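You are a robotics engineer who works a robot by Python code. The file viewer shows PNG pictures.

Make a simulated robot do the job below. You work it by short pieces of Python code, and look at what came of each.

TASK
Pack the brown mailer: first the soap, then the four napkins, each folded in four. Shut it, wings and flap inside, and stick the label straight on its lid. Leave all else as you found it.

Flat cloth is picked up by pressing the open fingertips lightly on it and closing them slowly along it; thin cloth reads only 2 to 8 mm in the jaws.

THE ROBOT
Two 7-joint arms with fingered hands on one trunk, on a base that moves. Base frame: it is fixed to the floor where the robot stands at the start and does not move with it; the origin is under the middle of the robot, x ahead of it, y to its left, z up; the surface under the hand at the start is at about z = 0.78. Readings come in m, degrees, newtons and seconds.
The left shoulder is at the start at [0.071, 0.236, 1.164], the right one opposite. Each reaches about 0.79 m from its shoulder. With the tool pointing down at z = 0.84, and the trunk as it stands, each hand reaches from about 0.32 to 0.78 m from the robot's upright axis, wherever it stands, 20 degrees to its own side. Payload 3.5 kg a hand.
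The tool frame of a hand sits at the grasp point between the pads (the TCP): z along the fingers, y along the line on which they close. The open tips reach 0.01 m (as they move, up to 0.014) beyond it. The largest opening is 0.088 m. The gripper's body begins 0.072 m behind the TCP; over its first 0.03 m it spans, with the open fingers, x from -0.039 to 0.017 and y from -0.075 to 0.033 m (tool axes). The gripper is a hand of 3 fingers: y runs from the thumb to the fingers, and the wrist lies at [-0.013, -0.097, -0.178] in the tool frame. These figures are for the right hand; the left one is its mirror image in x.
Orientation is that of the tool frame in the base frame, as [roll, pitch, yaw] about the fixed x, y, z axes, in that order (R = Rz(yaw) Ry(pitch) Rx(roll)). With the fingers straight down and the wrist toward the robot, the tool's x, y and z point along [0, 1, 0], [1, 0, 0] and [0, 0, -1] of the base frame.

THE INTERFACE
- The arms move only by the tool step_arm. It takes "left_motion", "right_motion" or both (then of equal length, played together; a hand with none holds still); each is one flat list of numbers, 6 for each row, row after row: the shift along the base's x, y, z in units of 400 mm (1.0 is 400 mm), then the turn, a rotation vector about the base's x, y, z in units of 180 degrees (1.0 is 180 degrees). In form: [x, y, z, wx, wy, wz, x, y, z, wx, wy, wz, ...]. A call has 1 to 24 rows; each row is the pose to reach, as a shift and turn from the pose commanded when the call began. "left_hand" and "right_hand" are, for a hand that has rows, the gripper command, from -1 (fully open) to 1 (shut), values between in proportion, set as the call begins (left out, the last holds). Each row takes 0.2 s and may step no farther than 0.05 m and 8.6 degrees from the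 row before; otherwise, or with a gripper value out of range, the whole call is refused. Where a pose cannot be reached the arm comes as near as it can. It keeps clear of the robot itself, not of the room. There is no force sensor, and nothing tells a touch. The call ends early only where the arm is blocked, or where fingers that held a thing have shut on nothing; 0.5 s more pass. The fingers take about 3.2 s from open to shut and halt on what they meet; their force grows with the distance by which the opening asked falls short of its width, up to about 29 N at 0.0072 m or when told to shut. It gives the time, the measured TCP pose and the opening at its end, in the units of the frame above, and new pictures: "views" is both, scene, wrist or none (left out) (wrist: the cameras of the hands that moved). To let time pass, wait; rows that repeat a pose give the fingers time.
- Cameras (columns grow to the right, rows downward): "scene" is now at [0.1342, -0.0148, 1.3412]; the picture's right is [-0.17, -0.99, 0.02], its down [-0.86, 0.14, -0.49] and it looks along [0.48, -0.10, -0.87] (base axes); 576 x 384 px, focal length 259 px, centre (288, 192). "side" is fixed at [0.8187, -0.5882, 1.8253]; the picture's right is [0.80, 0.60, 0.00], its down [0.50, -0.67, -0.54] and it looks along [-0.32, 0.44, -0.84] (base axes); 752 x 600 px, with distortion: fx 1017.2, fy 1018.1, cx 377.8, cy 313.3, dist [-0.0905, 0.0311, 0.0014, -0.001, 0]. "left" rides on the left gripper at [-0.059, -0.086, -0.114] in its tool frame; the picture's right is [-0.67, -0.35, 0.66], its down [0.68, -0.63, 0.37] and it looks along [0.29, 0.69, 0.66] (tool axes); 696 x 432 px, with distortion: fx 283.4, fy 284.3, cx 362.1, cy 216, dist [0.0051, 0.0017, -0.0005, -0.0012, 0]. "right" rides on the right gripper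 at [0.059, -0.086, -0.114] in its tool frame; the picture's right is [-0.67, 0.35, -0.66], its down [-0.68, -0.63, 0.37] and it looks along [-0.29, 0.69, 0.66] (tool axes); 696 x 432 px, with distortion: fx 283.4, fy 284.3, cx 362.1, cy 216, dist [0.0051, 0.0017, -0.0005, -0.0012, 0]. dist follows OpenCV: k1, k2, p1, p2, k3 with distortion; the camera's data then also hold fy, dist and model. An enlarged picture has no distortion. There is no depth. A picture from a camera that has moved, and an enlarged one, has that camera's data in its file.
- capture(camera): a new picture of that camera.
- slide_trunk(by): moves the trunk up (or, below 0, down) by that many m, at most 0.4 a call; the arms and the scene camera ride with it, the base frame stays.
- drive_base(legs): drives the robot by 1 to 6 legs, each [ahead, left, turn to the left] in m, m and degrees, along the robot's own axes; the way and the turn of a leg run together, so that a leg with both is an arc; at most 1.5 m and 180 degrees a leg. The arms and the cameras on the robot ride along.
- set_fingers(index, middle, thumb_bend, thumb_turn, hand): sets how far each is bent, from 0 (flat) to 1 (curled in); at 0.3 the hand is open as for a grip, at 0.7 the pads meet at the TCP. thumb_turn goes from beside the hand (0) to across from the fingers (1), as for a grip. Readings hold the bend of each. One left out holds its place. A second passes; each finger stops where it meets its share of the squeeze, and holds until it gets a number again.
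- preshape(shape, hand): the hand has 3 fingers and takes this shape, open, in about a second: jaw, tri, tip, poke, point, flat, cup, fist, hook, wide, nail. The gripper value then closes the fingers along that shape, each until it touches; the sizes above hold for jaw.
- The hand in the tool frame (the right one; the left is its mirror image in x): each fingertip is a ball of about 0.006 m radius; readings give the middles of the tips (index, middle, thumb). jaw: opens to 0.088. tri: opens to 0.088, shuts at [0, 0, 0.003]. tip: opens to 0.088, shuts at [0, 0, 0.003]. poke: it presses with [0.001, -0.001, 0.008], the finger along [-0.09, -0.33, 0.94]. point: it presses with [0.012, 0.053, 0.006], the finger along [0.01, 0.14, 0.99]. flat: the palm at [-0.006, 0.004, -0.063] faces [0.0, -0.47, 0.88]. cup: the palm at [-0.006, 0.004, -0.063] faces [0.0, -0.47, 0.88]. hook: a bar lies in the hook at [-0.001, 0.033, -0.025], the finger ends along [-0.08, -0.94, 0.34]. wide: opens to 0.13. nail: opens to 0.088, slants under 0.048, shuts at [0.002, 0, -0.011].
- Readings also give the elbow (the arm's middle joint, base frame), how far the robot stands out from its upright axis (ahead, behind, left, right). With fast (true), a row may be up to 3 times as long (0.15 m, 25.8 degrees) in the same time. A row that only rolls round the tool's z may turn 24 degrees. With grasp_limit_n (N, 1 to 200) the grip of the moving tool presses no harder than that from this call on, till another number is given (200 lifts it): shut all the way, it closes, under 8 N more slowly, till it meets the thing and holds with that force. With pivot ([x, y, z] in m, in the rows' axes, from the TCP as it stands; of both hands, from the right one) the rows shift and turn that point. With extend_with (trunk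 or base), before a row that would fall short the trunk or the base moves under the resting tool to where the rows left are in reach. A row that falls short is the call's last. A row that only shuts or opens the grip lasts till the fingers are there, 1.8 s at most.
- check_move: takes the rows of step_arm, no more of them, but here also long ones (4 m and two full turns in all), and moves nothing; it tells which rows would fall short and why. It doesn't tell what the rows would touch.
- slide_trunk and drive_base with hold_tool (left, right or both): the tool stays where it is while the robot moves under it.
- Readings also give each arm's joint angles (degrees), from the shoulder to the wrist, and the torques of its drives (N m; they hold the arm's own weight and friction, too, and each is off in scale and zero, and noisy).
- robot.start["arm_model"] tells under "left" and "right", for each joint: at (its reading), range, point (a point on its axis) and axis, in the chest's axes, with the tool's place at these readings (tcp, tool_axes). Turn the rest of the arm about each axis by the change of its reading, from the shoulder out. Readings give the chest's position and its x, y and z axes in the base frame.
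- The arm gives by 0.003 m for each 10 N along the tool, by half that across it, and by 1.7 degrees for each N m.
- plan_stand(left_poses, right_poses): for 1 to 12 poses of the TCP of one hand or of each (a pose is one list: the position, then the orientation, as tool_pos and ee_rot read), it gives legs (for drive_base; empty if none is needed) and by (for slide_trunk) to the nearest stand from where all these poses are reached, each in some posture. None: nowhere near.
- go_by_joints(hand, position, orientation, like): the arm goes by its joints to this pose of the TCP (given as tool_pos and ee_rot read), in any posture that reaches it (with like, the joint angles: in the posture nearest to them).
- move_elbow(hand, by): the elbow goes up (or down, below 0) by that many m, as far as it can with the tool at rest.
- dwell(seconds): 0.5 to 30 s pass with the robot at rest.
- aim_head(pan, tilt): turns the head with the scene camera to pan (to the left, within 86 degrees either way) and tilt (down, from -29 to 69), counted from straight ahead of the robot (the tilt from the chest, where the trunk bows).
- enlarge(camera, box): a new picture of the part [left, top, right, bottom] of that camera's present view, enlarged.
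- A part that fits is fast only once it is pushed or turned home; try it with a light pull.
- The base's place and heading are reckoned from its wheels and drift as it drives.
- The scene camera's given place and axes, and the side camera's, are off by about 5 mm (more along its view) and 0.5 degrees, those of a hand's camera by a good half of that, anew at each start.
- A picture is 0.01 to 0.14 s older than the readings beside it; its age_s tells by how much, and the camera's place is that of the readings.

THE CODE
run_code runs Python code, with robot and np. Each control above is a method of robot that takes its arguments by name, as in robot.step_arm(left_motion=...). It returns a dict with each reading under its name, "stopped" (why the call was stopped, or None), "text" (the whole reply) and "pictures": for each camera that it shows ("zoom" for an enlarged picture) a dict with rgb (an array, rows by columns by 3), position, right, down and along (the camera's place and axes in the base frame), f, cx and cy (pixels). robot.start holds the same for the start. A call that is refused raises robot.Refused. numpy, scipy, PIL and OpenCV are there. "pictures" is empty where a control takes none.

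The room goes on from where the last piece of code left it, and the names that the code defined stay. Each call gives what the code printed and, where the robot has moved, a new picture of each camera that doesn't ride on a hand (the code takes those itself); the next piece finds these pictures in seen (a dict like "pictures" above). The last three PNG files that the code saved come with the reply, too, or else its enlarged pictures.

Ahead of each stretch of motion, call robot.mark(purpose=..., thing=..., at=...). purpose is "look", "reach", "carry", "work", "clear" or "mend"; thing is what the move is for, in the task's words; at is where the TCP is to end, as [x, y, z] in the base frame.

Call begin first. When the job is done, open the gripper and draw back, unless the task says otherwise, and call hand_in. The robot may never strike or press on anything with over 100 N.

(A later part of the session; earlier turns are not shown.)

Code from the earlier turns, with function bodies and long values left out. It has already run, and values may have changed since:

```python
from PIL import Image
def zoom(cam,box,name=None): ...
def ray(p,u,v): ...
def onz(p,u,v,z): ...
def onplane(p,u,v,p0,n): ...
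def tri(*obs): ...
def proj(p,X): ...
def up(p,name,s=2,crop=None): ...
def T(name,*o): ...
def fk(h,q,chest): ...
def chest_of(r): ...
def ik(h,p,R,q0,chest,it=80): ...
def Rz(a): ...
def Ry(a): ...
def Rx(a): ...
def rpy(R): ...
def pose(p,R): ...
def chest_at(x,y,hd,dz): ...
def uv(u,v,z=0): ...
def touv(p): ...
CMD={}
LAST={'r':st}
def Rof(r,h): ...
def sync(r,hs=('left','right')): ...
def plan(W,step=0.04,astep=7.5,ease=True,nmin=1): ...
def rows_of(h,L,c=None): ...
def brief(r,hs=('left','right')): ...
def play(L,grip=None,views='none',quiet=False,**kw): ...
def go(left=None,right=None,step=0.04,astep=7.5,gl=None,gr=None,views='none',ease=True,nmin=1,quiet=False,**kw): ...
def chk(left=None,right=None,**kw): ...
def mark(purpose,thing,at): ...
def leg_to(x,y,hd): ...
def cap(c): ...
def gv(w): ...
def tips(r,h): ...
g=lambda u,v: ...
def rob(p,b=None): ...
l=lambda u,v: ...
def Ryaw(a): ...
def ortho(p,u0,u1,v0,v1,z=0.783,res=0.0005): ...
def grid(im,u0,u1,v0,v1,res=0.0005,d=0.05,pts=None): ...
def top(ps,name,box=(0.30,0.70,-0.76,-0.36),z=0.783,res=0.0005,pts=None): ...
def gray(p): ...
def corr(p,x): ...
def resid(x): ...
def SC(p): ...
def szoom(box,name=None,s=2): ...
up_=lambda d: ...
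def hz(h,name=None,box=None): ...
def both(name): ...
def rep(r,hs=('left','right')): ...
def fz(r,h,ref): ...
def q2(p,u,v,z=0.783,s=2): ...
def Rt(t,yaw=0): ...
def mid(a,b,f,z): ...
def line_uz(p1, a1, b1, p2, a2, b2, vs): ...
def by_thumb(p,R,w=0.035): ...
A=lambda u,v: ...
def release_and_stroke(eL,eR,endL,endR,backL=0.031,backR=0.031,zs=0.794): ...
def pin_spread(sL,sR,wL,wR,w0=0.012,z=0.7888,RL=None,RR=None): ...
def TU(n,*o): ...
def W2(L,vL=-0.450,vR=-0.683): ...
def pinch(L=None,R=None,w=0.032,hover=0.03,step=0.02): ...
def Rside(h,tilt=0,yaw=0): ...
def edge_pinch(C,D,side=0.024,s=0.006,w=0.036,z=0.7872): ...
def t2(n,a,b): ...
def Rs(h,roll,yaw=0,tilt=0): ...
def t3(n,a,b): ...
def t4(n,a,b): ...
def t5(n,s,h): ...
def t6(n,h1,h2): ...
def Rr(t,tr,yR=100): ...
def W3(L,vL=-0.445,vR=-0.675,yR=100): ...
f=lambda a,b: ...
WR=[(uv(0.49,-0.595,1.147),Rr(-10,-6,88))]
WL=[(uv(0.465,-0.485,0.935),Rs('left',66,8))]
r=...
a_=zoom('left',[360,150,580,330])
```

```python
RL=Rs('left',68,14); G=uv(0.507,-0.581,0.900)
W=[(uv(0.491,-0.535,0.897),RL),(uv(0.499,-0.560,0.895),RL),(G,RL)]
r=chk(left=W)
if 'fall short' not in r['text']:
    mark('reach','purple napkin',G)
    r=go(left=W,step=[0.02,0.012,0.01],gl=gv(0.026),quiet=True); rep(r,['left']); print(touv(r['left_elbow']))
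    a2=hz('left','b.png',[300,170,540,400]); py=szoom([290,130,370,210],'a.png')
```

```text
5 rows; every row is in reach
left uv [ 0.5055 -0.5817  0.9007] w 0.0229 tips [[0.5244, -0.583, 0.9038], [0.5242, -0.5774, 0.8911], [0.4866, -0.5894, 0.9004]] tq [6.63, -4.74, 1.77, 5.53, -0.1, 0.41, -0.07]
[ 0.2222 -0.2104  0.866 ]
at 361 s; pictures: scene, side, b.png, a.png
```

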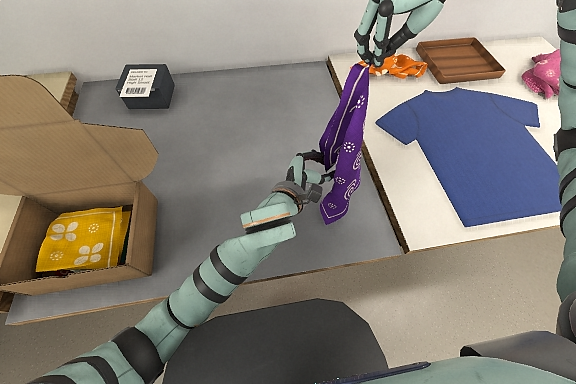

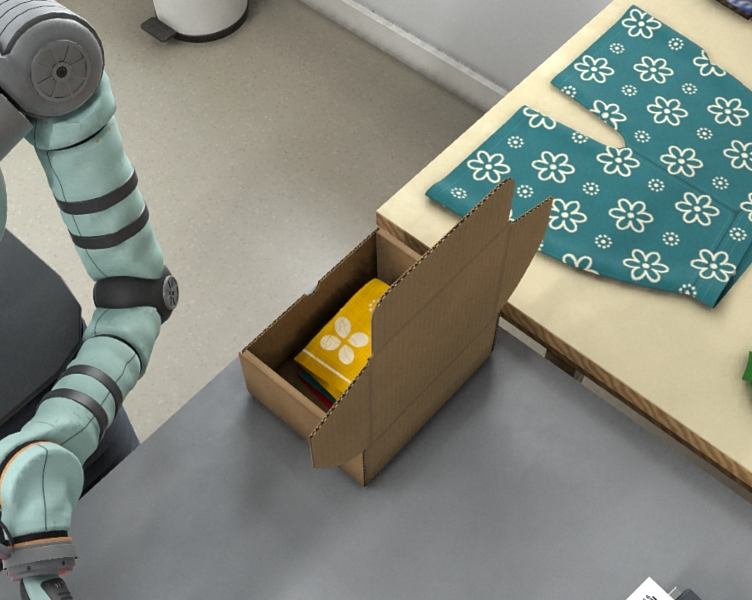

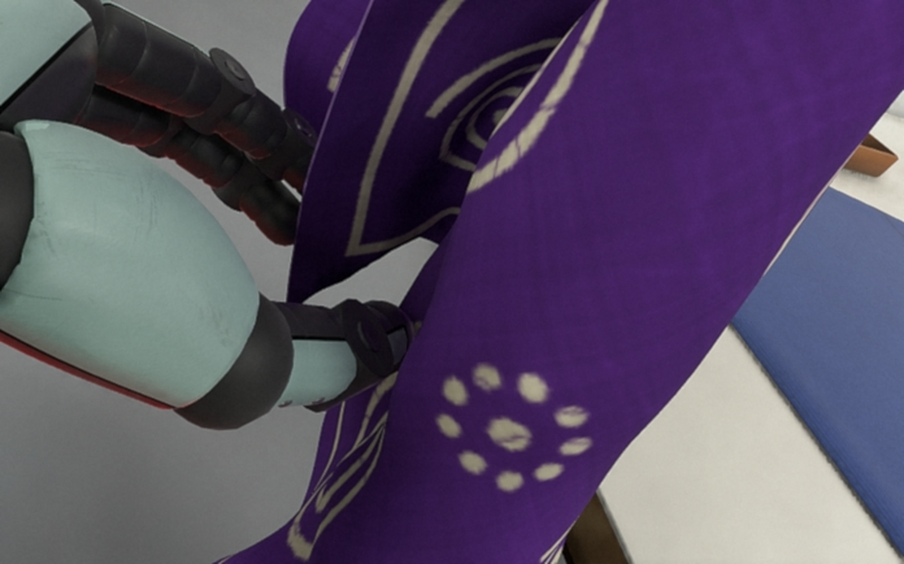

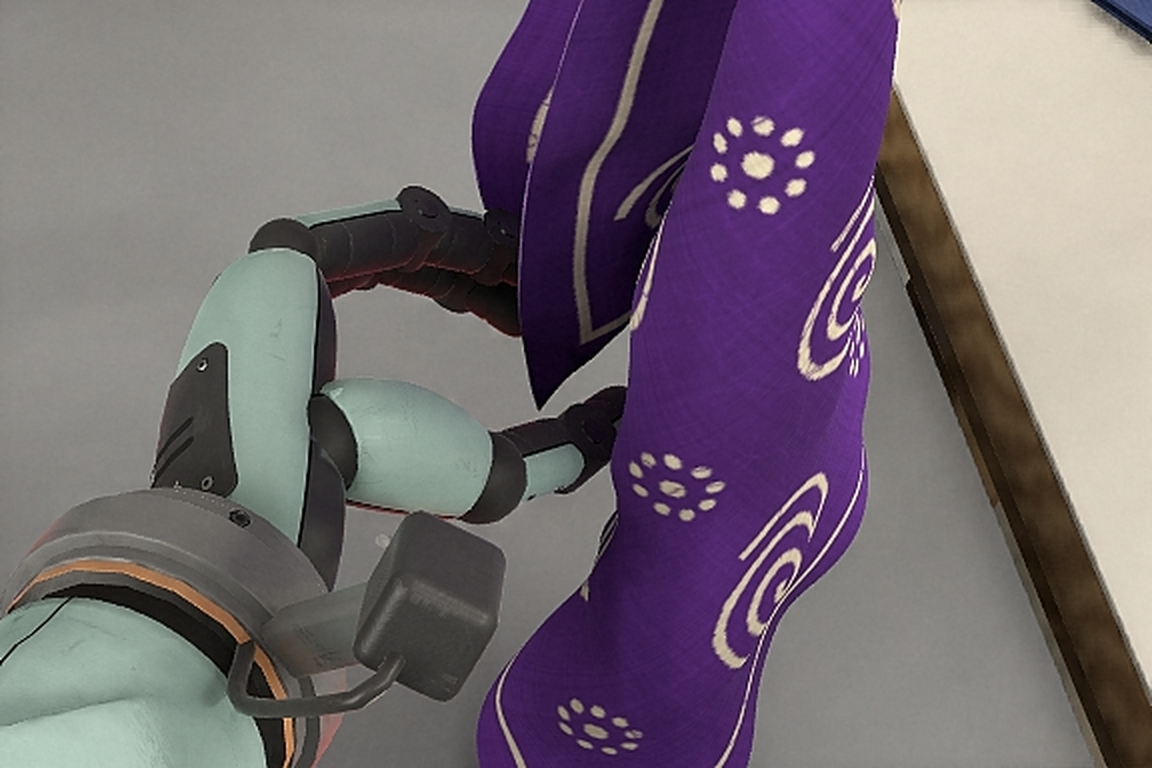

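```python
r=LAST['r']
x=TU('line',(py,583/2,343/2),(a2,347/1.3,254/1.3)); TU('tip',(py,539/2,409/2),(a2,287/1.3,305/1.3)); TU('line in',(py,630/2,318/2),(a2,425/1.3,228/1.3))
print('in tool',Rof(r,'left').T@(uv(*x)-np.array(r['left_tool_pos'])))
```

```text
line [ 0.513  -0.5909  0.8911] [0.0003, 0.0003]
tip [ 0.5065 -0.5808  0.8772] [0.0011, 0.0011]
line in [ 0.5003 -0.5945  0.9158] [0.0008, 0.0008]
in tool [0.0047 0.0051 0.0136]
at 361 s; pictures: none, as the robot has not moved
```

```python
G=uv(0.5115,-0.5915,0.8965)
r=go(left=[(G,RL)],step=0.006,quiet=True)
a3=hz('left','b.png',[300,170,540,400])
r=go(left=[(G,RL)],gl=1,nmin=6,quiet=True,grasp_limit_n=15); rep(r,['left']); print(r['left_bend'])
a4=hz('left','c.png',[300,170,540,400]); py=szoom([290,130,370,210],'a.png')
```

```text
left uv [ 0.5098 -0.5925  0.8965] w 0.0 tips [[0.5108, -0.5965, 0.9007], [0.5093, -0.5935, 0.8856], [0.505, -0.5973, 0.8931]] tq [6.74, -5.08, 1.76, 5.23, -0.12, 0.41, -0.04]
[0.71, 0.71, 0.7, 1.0]
at 366 s; pictures: scene, side, b.png, c.png, a.png
```

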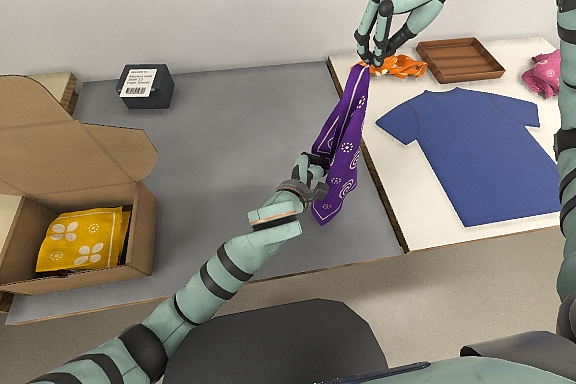

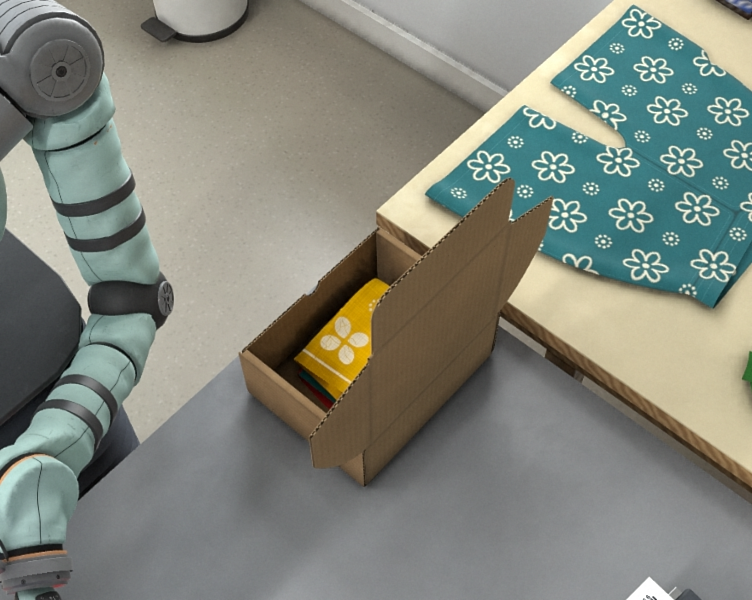

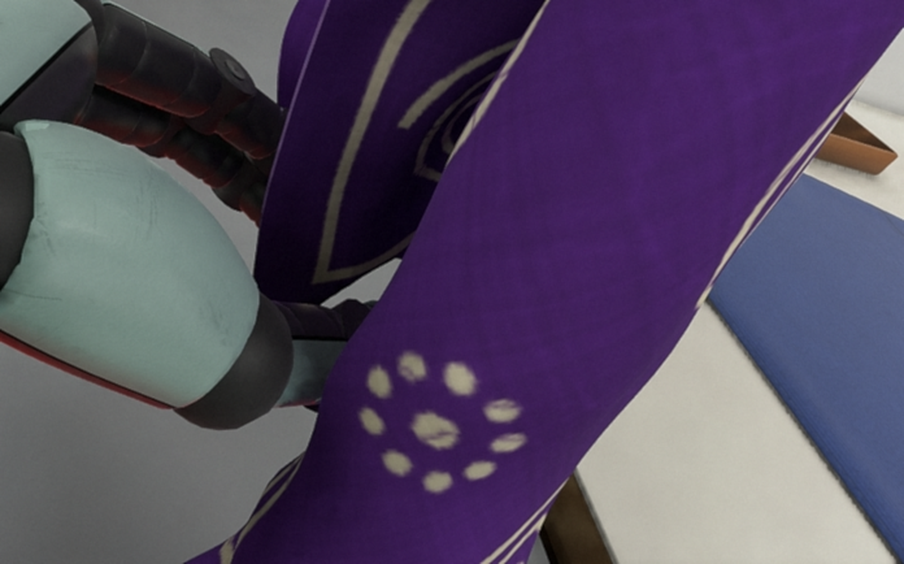

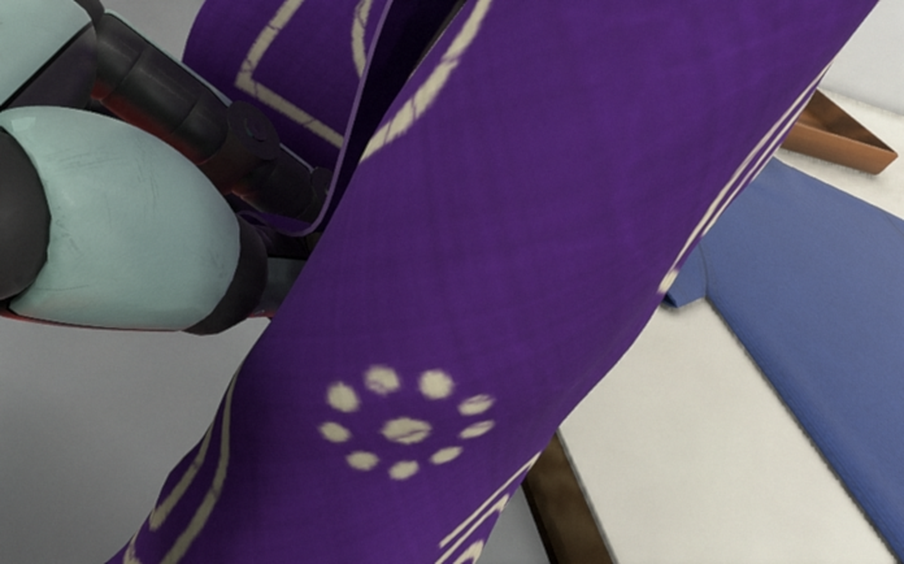

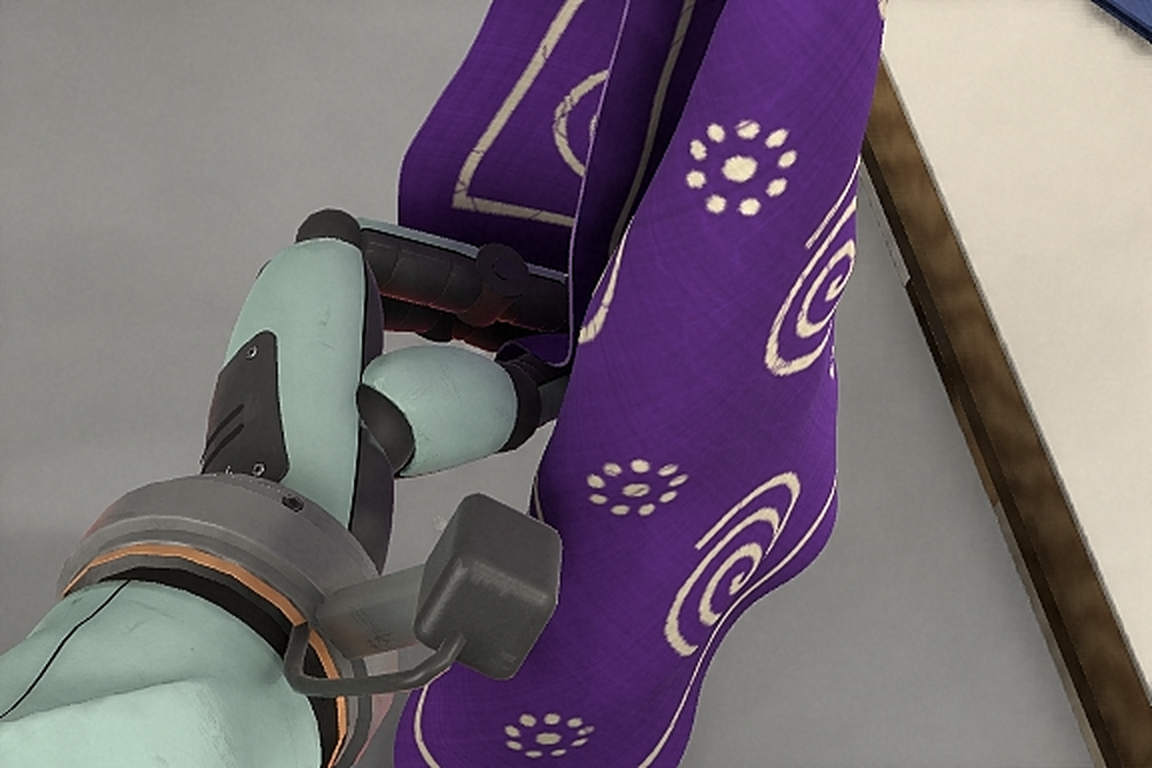

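```python
WL=[(uv(0.505,-0.545,0.915),Rs('left',58,10)),(uv(0.52,-0.48,0.965),Rs('left',42,5)),(uv(0.545,-0.445,1.035),Rs('left',22,0,-5)),(uv(0.565,-0.437,1.10),Rs('left',6,0,-8))]
WR=[(uv(0.495,-0.605,1.152),Rr(-8,-5,70)),(uv(0.52,-0.635,1.153),Rr(-8,-3,45)),(uv(0.545,-0.665,1.135),Rr(-8,0,22)),(uv(0.565,-0.681,1.10),Rr(-8,0,5))]
print([round(float(np.linalg.norm(a_[0]-b_[0])),3) for a_,b_ in zip(WL,WR)])
r=chk(left=WL,right=WR)
if 'fall short' not in r['text']:
    mark('work','purple napkin',WL[-1][0])
    r=go(left=WL,right=WR,step=0.022,astep=6,quiet=True); rep(r); print(touv(r['left_elbow']))
    py=szoom([190,20,430,220],'a.png')
    pl=cap('left');pr=cap('right')
    Image.fromarray(np.hstack([pl['rgb'],pr['rgb']])).save('c.png')
```

```text
[0.245, 0.244, 0.242, 0.244]
13 rows; ['every row is in reach']
left uv [ 0.5639 -0.4378  1.1006] w 0.0 tips [[0.5653, -0.4438, 1.099], [0.5639, -0.4286, 1.0947], [0.5602, -0.4368, 1.0968]] tq [12.2, 1.97, 6.0, 1.16, -0.44, -0.15, -0.06]
right uv [ 0.563  -0.6813  1.1005] w 0.0 tips [[0.5566, -0.678, 1.0996], [0.5686, -0.687, 1.0968], [0.5601, -0.6837, 1.0983]] tq [9.15, 6.62, 5.33, 0.29, -0.23, 0.15, 0.02]
[ 0.4438 -0.1509  1.134 ]
at 371 s; pictures: scene, side, a.png, c.png
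```

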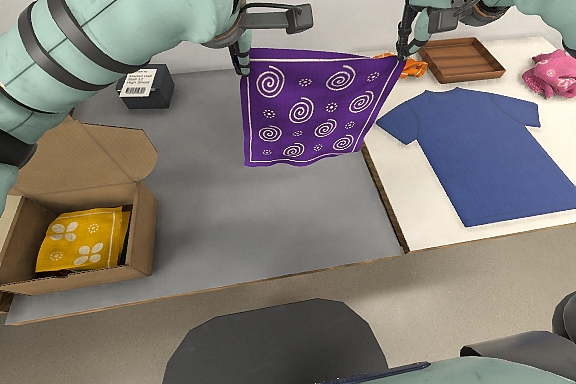

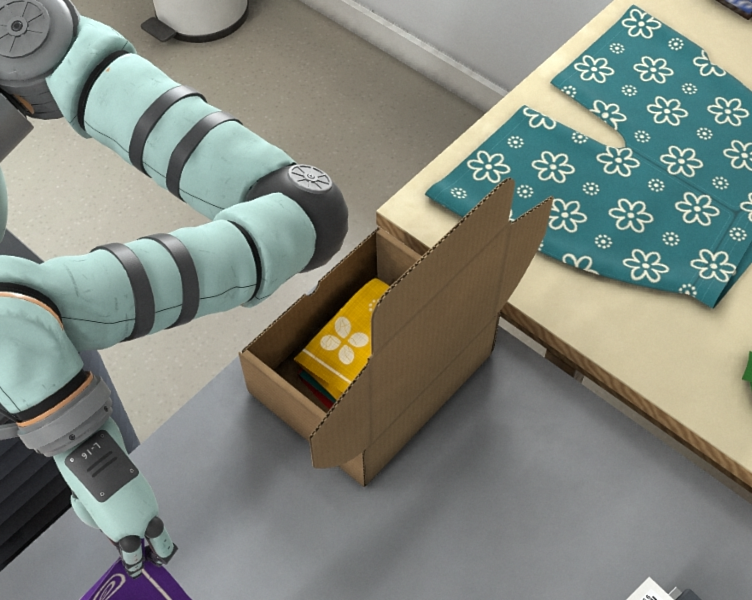

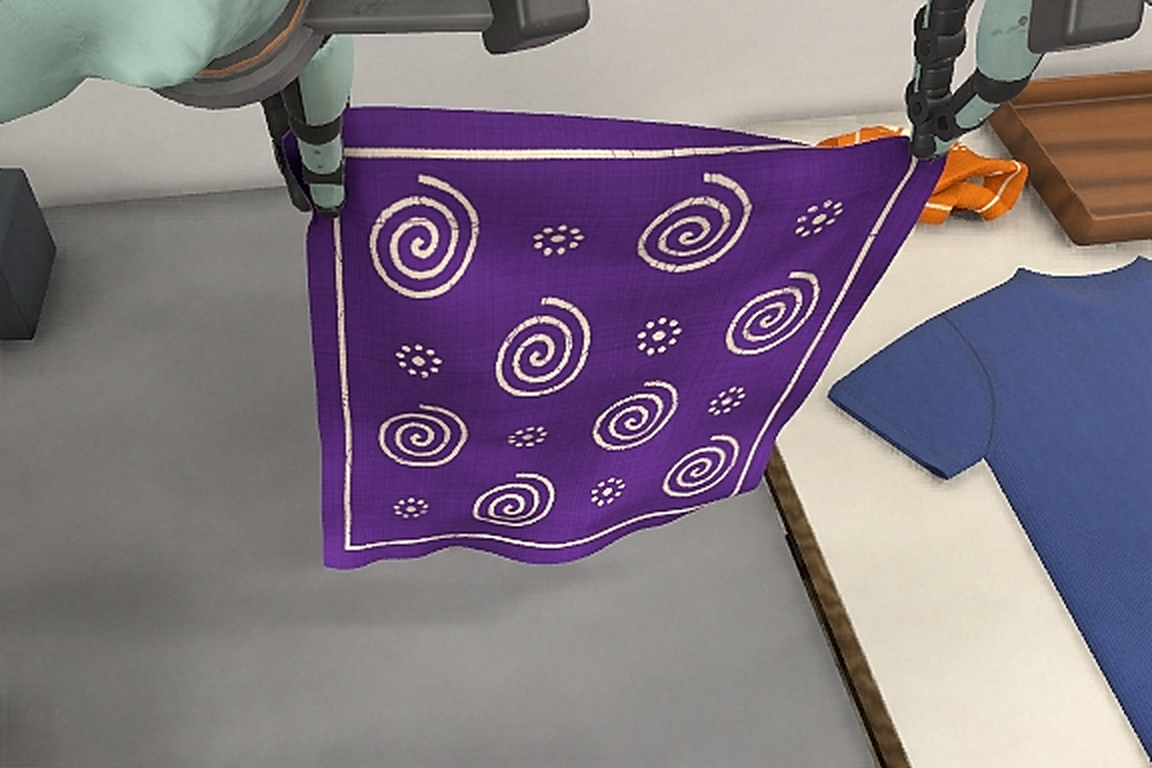

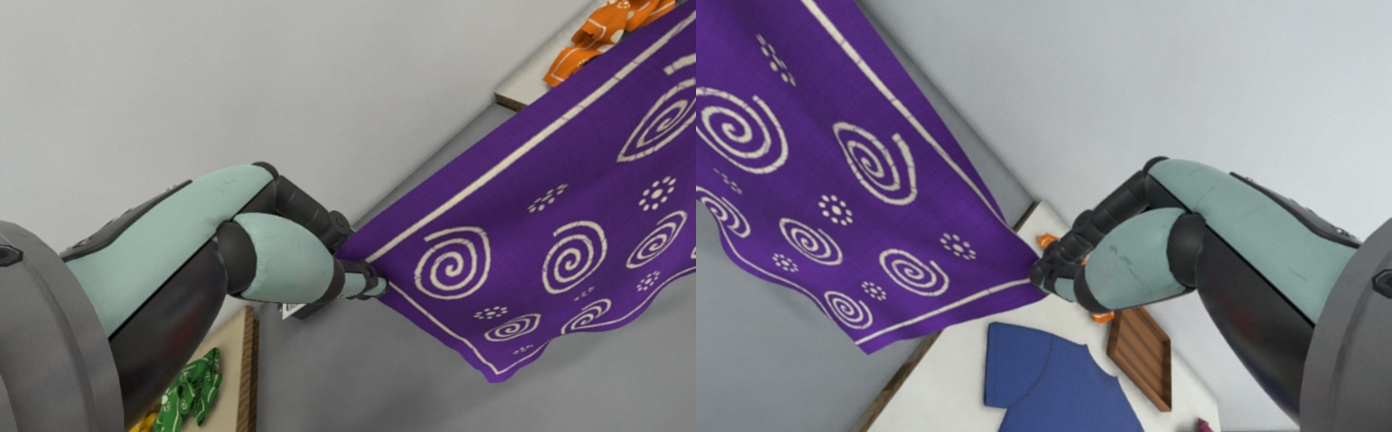

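```python
S=[(0.61,1.08,-10,5),(0.645,1.056,-12,5),(0.62,1.036,-8,8),(0.565,1.015,0,14),(0.515,0.987,6,20),(0.47,0.956,12,26),(0.44,0.925,16,30)]
WL=[(uv(u,-0.442,z),Rt(t)) for u,z,t,y in S]; WR=[(uv(u,-0.686,z+0.002),Rr(t,0,y)) for u,z,t,y in S]
r=chk(left=WL,right=WR)
if 'fall short' not in r['text']:
    mark('work','purple napkin',WL[-1][0])
    r=go(left=WL,right=WR,step=[0.03,0.02,0.015,0.022,0.022,0.02,0.018],quiet=True); rep(r); print(touv(r['left_elbow']))
    py=szoom([210,100,430,260],'a.png')
    pl=cap('left');pr=cap('right')
    Image.fromarray(np.hstack([pl['rgb'],pr['rgb']])).save('c.png')
```

```text
10 rows; ['every row is in reach']
left uv [ 0.438  -0.4428  0.9255] w 0.0 tips [[0.4383, -0.4486, 0.9229], [0.436, -0.433, 0.921], [0.4331, -0.4414, 0.9237]] tq [11.91, 1.92, 6.15, 1.24, -0.12, -0.01, -0.1]
right uv [ 0.4381 -0.6864  0.9279] w 0.0 tips [[0.4311, -0.6862, 0.9299], [0.4435, -0.6894, 0.9217], [0.4358, -0.6899, 0.9267]] tq [6.82, 8.1, 4.77, 1.38, 0.17, 0.2, 0.06]
[ 0.4325 -0.1479  1.081 ]
at 377 s; pictures: scene, side, a.png, c.png
```

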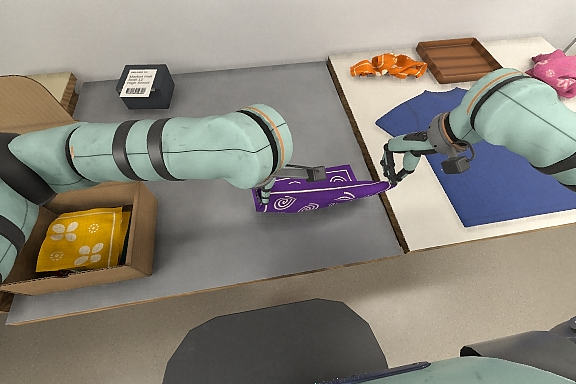

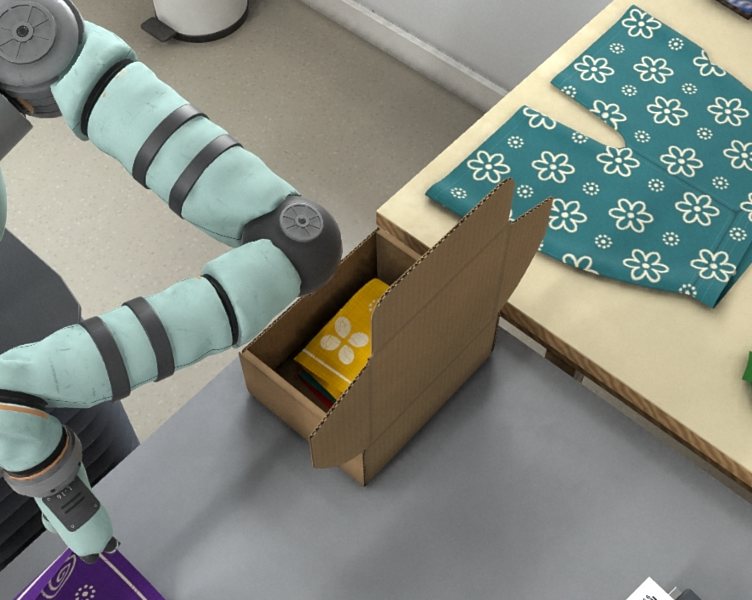

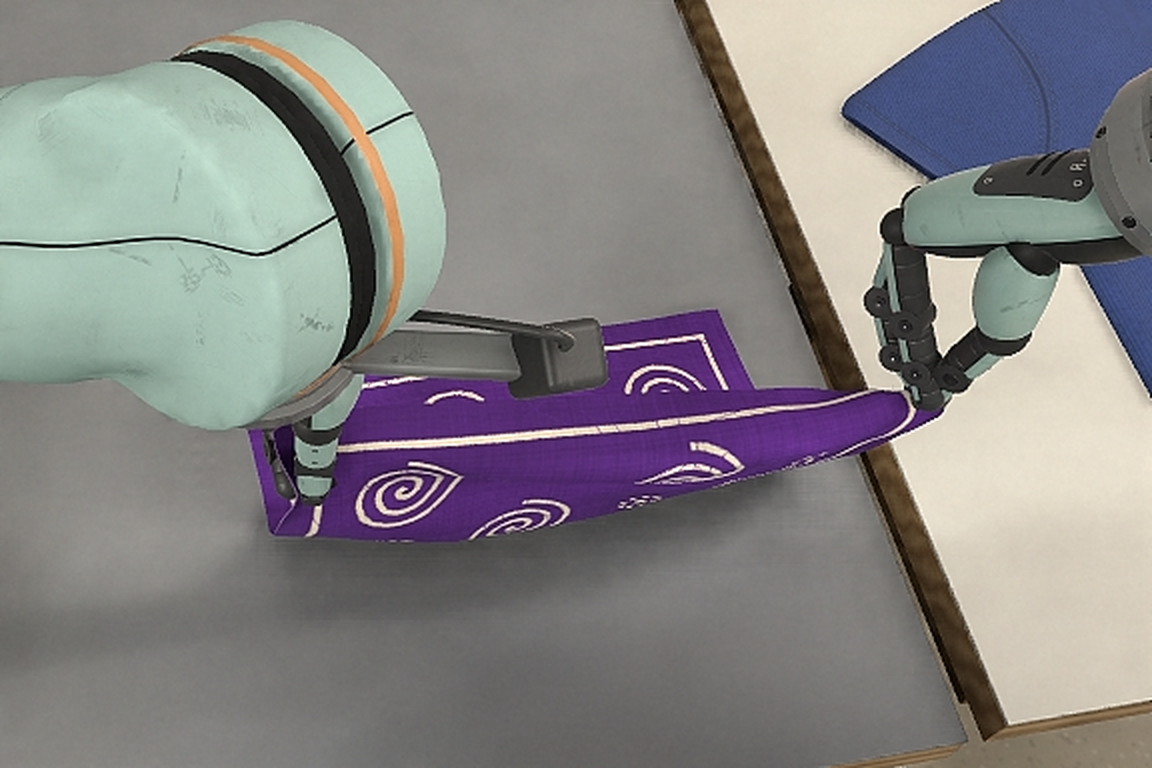

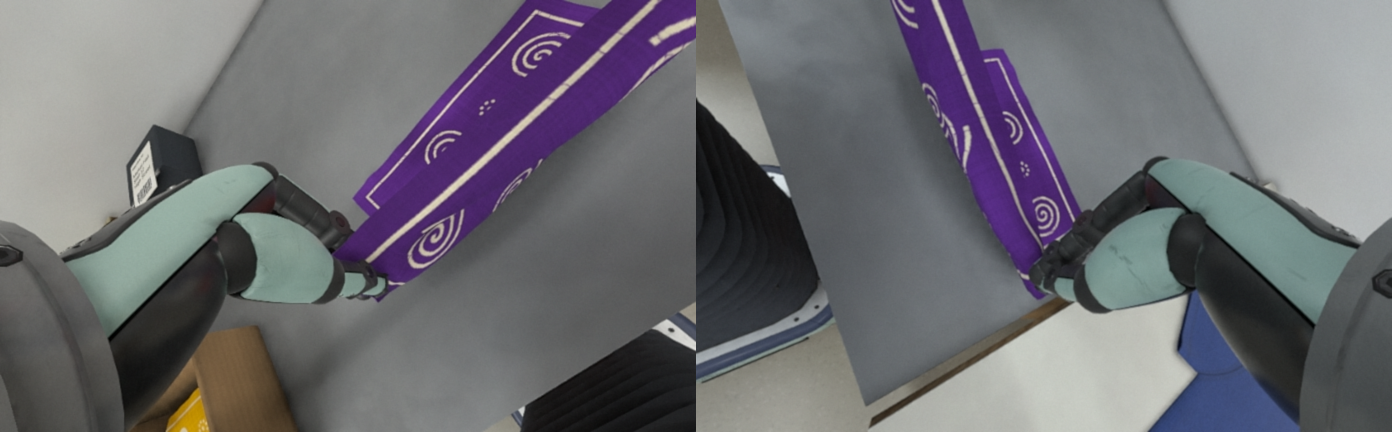

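```python
print('R scene',q2(py,717,310,0.783),'L leftcam',touv(onz(pl,354,198,0.783)),'L rightcam',touv(onz(pr,1002-696,49,0.783)),'R leftcam line',touv(onz(pl,536,10,0.783)),'R scene line',q2(py,702,335,0.783))
a,b=both('a.png')
r=LAST['r']
```

```text
R scene [ 0.5823 -0.6795  0.783 ] L leftcam [ 0.5757 -0.4118  0.783 ] L rightcam [ 0.5769 -0.4103  0.783 ] R leftcam line [ 0.5687 -0.6684  0.783 ] R scene line [ 0.5673 -0.6664  0.783 ]
at 378 s; pictures: a.png
```

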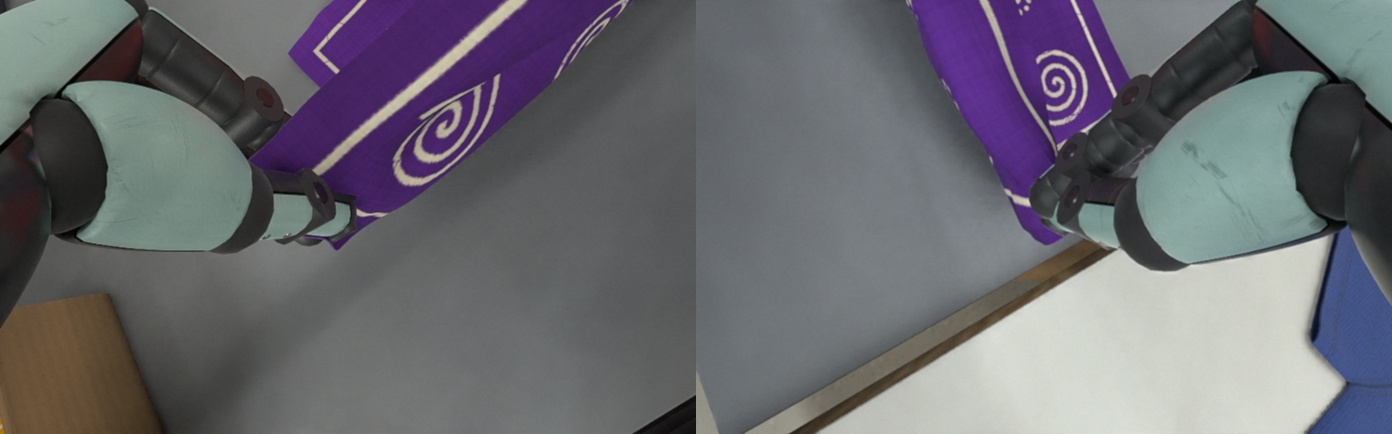

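```python
S=[(0.20,0.895,17),(0.52,0.868,19),(0.82,0.835,21),(1.0,0.806,22)]
L0=np.array([0.44,-0.442]);L1=np.array([0.549,-0.425]);R0_=np.array([0.44,-0.686]);R1=np.array([0.564,-0.668])
WL=[(uv(*(L0+(L1-L0)*f),z),Rt(t,3*f)) for f,z,t in S]
WR=[(uv(*(R0_+(R1-R0_)*f),z-0.003*f),Rr(16-2*f,0,30-25*f)) for f,z,t in S]
r=chk(left=WL,right=WR)
if 'fall short' not in r['text']:
    mark('work','purple napkin',WL[-1][0])
    r=go(left=WL,right=WR,step=[0.02,0.02,0.018,0.012],quiet=True); rep(r); print(touv(r['left_elbow']))
    py=szoom([220,120,420,260],'a.png')
    pl=cap('left');pr=cap('right')
    Image.fromarray(np.hstack([pl['rgb'],pr['rgb']])).save('c.png')
```

```text
6 rows; ['every row is in reach']
left uv [ 0.5476 -0.4257  0.8062] w 0.0 tips [[0.548, -0.4315, 0.8035], [0.5446, -0.416, 0.802], [0.5425, -0.4245, 0.8049]] tq [12.16, 1.36, 5.58, 2.86, -0.12, 0.08, -0.04]
right uv [ 0.5613 -0.6686  0.8037] w 0.0 tips [[0.555, -0.6653, 0.8053], [0.5651, -0.6743, 0.7981], [0.5578, -0.671, 0.8027]] tq [9.42, 5.97, 4.89, 3.66, -0.06, 0.23, 0.02]
[ 0.395  -0.1552  0.997 ]
at 381 s; pictures: scene, side, a.png, c.png
```

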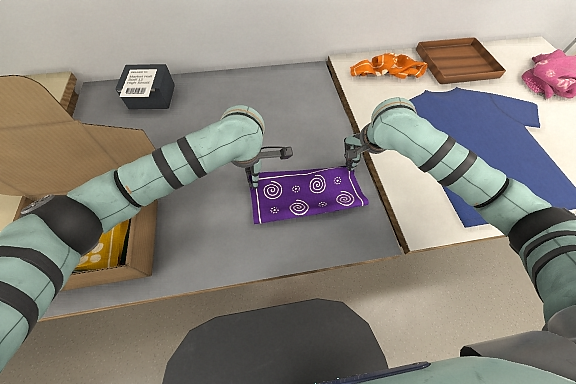

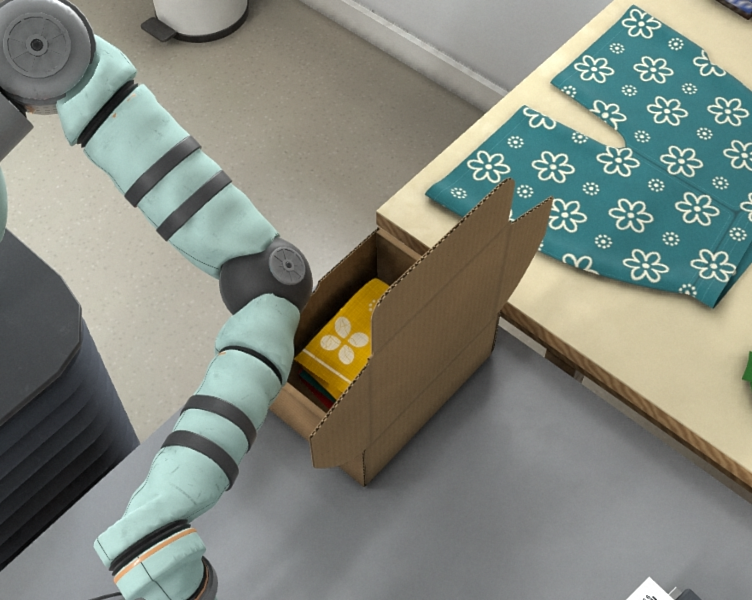

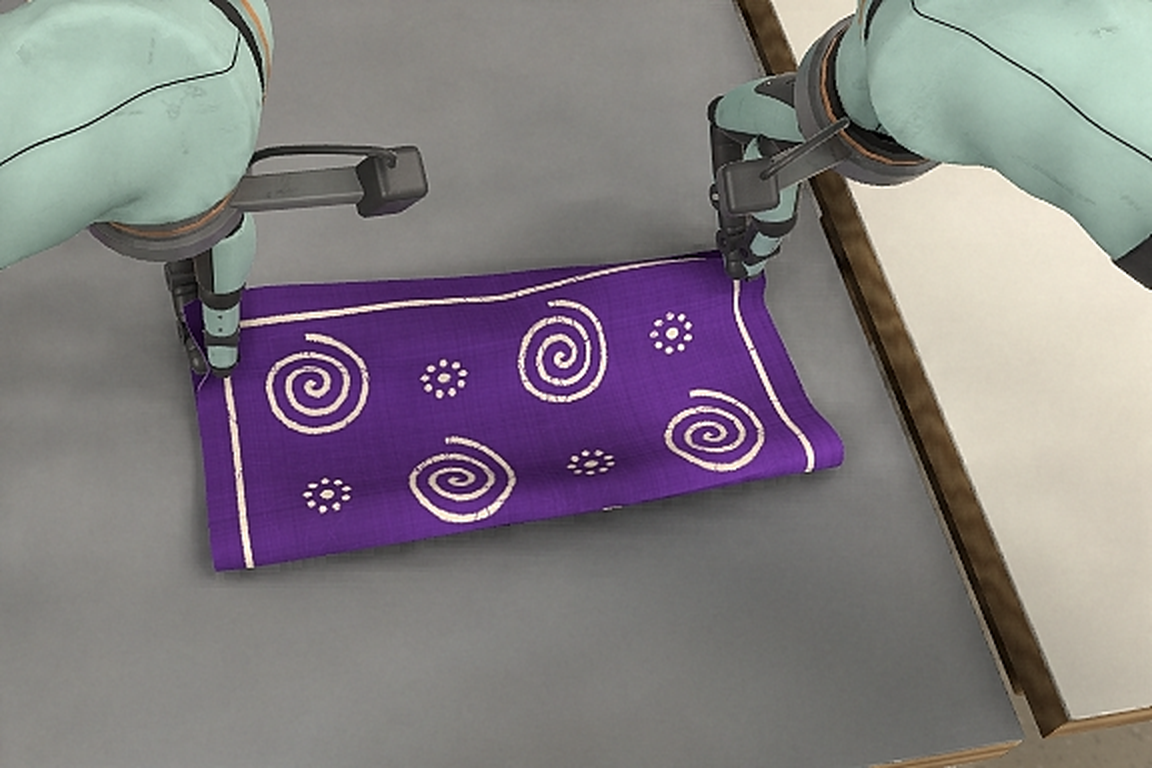

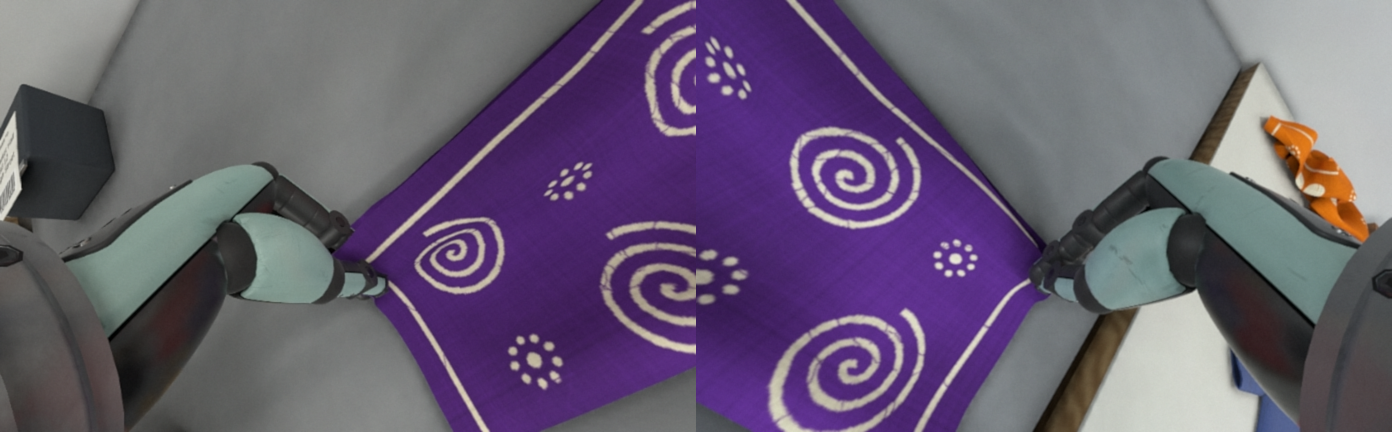

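```python
pL,RL=CMD['left'];pR,RR=CMD['right']
mark('clear','purple napkin',pL+uv(0.01,-0.01,0.07))
r=go(left=[(pL+uv(0.004,0,0.003),RL)],right=[(pR+uv(0.002,0,0.006),RR)],gl=gv(0.026),gr=gv(0.03),nmin=5,quiet=True)
r=go(left=[(pL+uv(0.016,0.002,0.022),Rt(20,3)),(pL+uv(0.0,-0.03,0.075),Rt(8,-22))],right=[(pR+uv(0.006,-0.004,0.035),RR),(pR+uv(-0.02,-0.05,0.11),Rr(8,0,10))],step=[0.012,0.03],quiet=True); rep(r)
py=szoom([220,120,420,260],'a.png')
top(py,'b.png',box=(0.36,0.66,-0.76,-0.36),z=0.785)
```

```text
left uv [ 0.5476 -0.4562  0.8816] w 0.0258 tips [[0.5632, -0.4676, 0.8758], [0.5677, -0.4542, 0.8765], [0.5287, -0.4494, 0.882]] tq [11.94, 1.49, 6.07, 2.68, -0.26, 0.13, -0.08]
right uv [ 0.5415 -0.7183  0.9134] w 0.031 tips [[0.5606, -0.7098, 0.9078], [0.5633, -0.7241, 0.9078], [0.5194, -0.7223, 0.914]] tq [8.88, 7.72, 5.17, 2.38, 0.02, 0.17, 0.05]
at 385 s; pictures: scene, side, a.png, b.png
```

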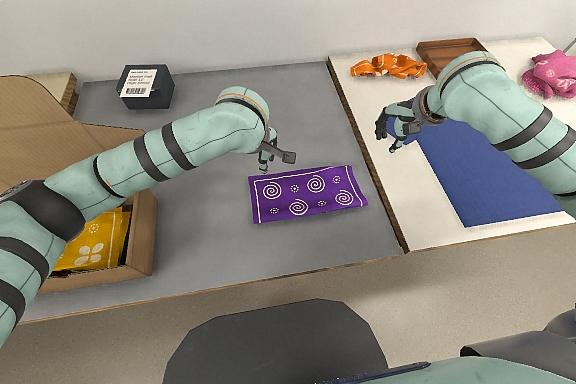

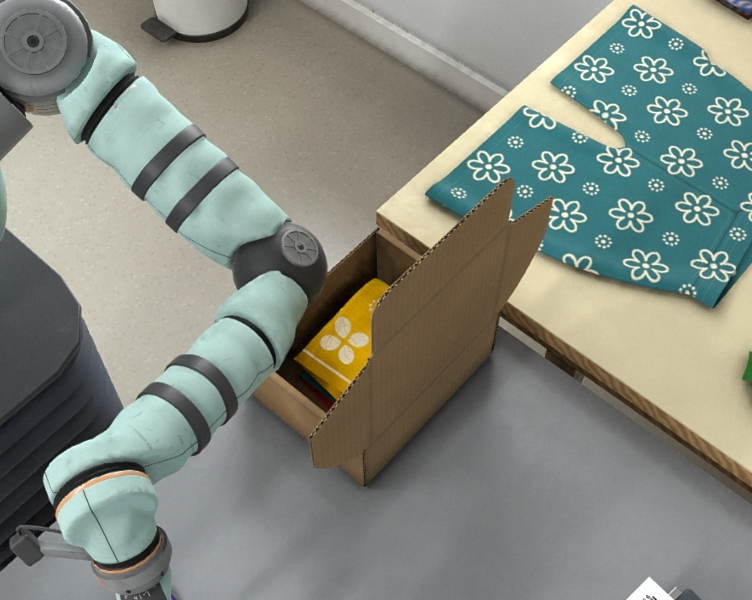

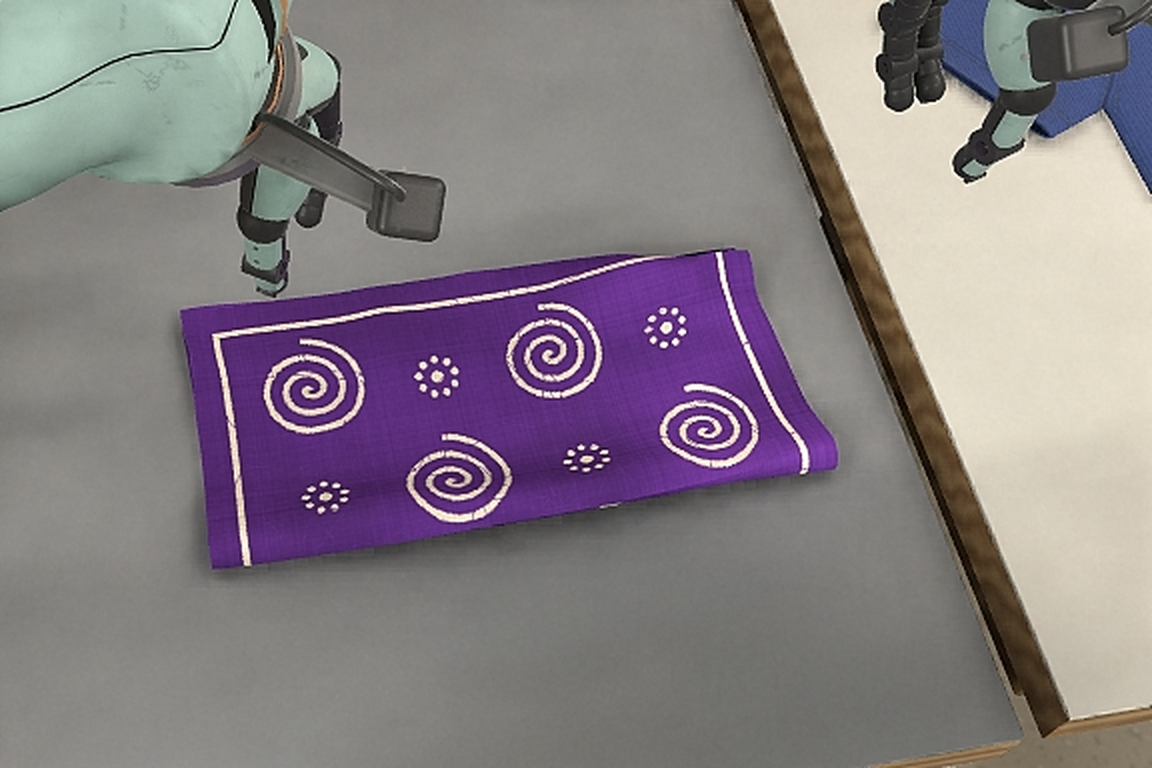

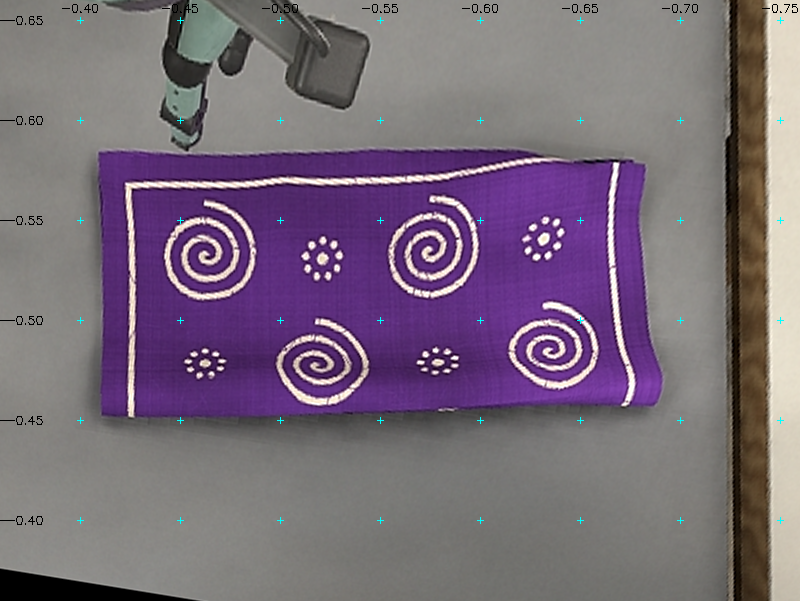

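```python
P=uv(0.514,-0.546,0.789); Q=Ryaw(-89.5)
e=(uv(0.50,-0.78,0.97),Rt(0,15))
WL=[(uv(0.53,-0.51,0.865),Rt(4,-58)),(P+up_(0.04),Q),(P+up_(0.012),Q),(P,Q)]
WR=[(uv(0.515,-0.76,0.95),Rt(3,13)),e,e,e]
r=chk(left=WL,right=WR)
if 'fall short' not in r['text']:
    mark('reach','purple napkin',P)
    r=go(left=WL,right=WR,step=[0.04,0.04,0.02,0.007],gl=gv(0.04),quiet=True); rep(r,['left'])
    for _ in range(2):
        r=go(left=[(P,Q)],gl=1,quiet=True,grasp_limit_n=7)
        if r['left_width']<0.006: break
    rep(r,['left'])
    mark('work','purple napkin',P+up_(0.07))
    r=go(left=[(P+up_(0.02),Q),(P+up_(0.07),Q)],step=[0.01,0.02],gl=1,grasp_limit_n=15,quiet=True); rep(r,['left'])
    p=szoom([220,110,420,250],'a.png')
    pl=cap('left');pr=cap('right')
    Image.fromarray(np.hstack([pl['rgb'],pr['rgb']])).save('c.png')
```

```text
12 rows; ['every row is in reach']
left uv [ 0.5125 -0.5471  0.7905] w 0.0391 tips [[0.5082, -0.5723, 0.7884], [0.5225, -0.5734, 0.788], [0.5124, -0.5203, 0.7875]] tq [11.98, -0.76, 4.3, 3.04, 0.07, 0.28, -0.02]
left uv [ 0.5126 -0.5469  0.7914] w 0.0 tips [[0.5071, -0.5484, 0.7887], [0.5211, -0.5508, 0.7864], [0.5129, -0.5363, 0.7879]] tq [10.45, -0.16, 3.44, 2.34, -0.09, -0.08, -0.05]
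left uv [ 0.5127 -0.5468  0.8591] w 0.0 tips [[0.5065, -0.5478, 0.8561], [0.521, -0.5501, 0.8564], [0.5136, -0.538, 0.8564]] tq [13.06, 0.48, 6.07, 3.6, 0.28, 0.34, -0.04]
at 392 s; pictures: scene, side, a.png, c.png
```

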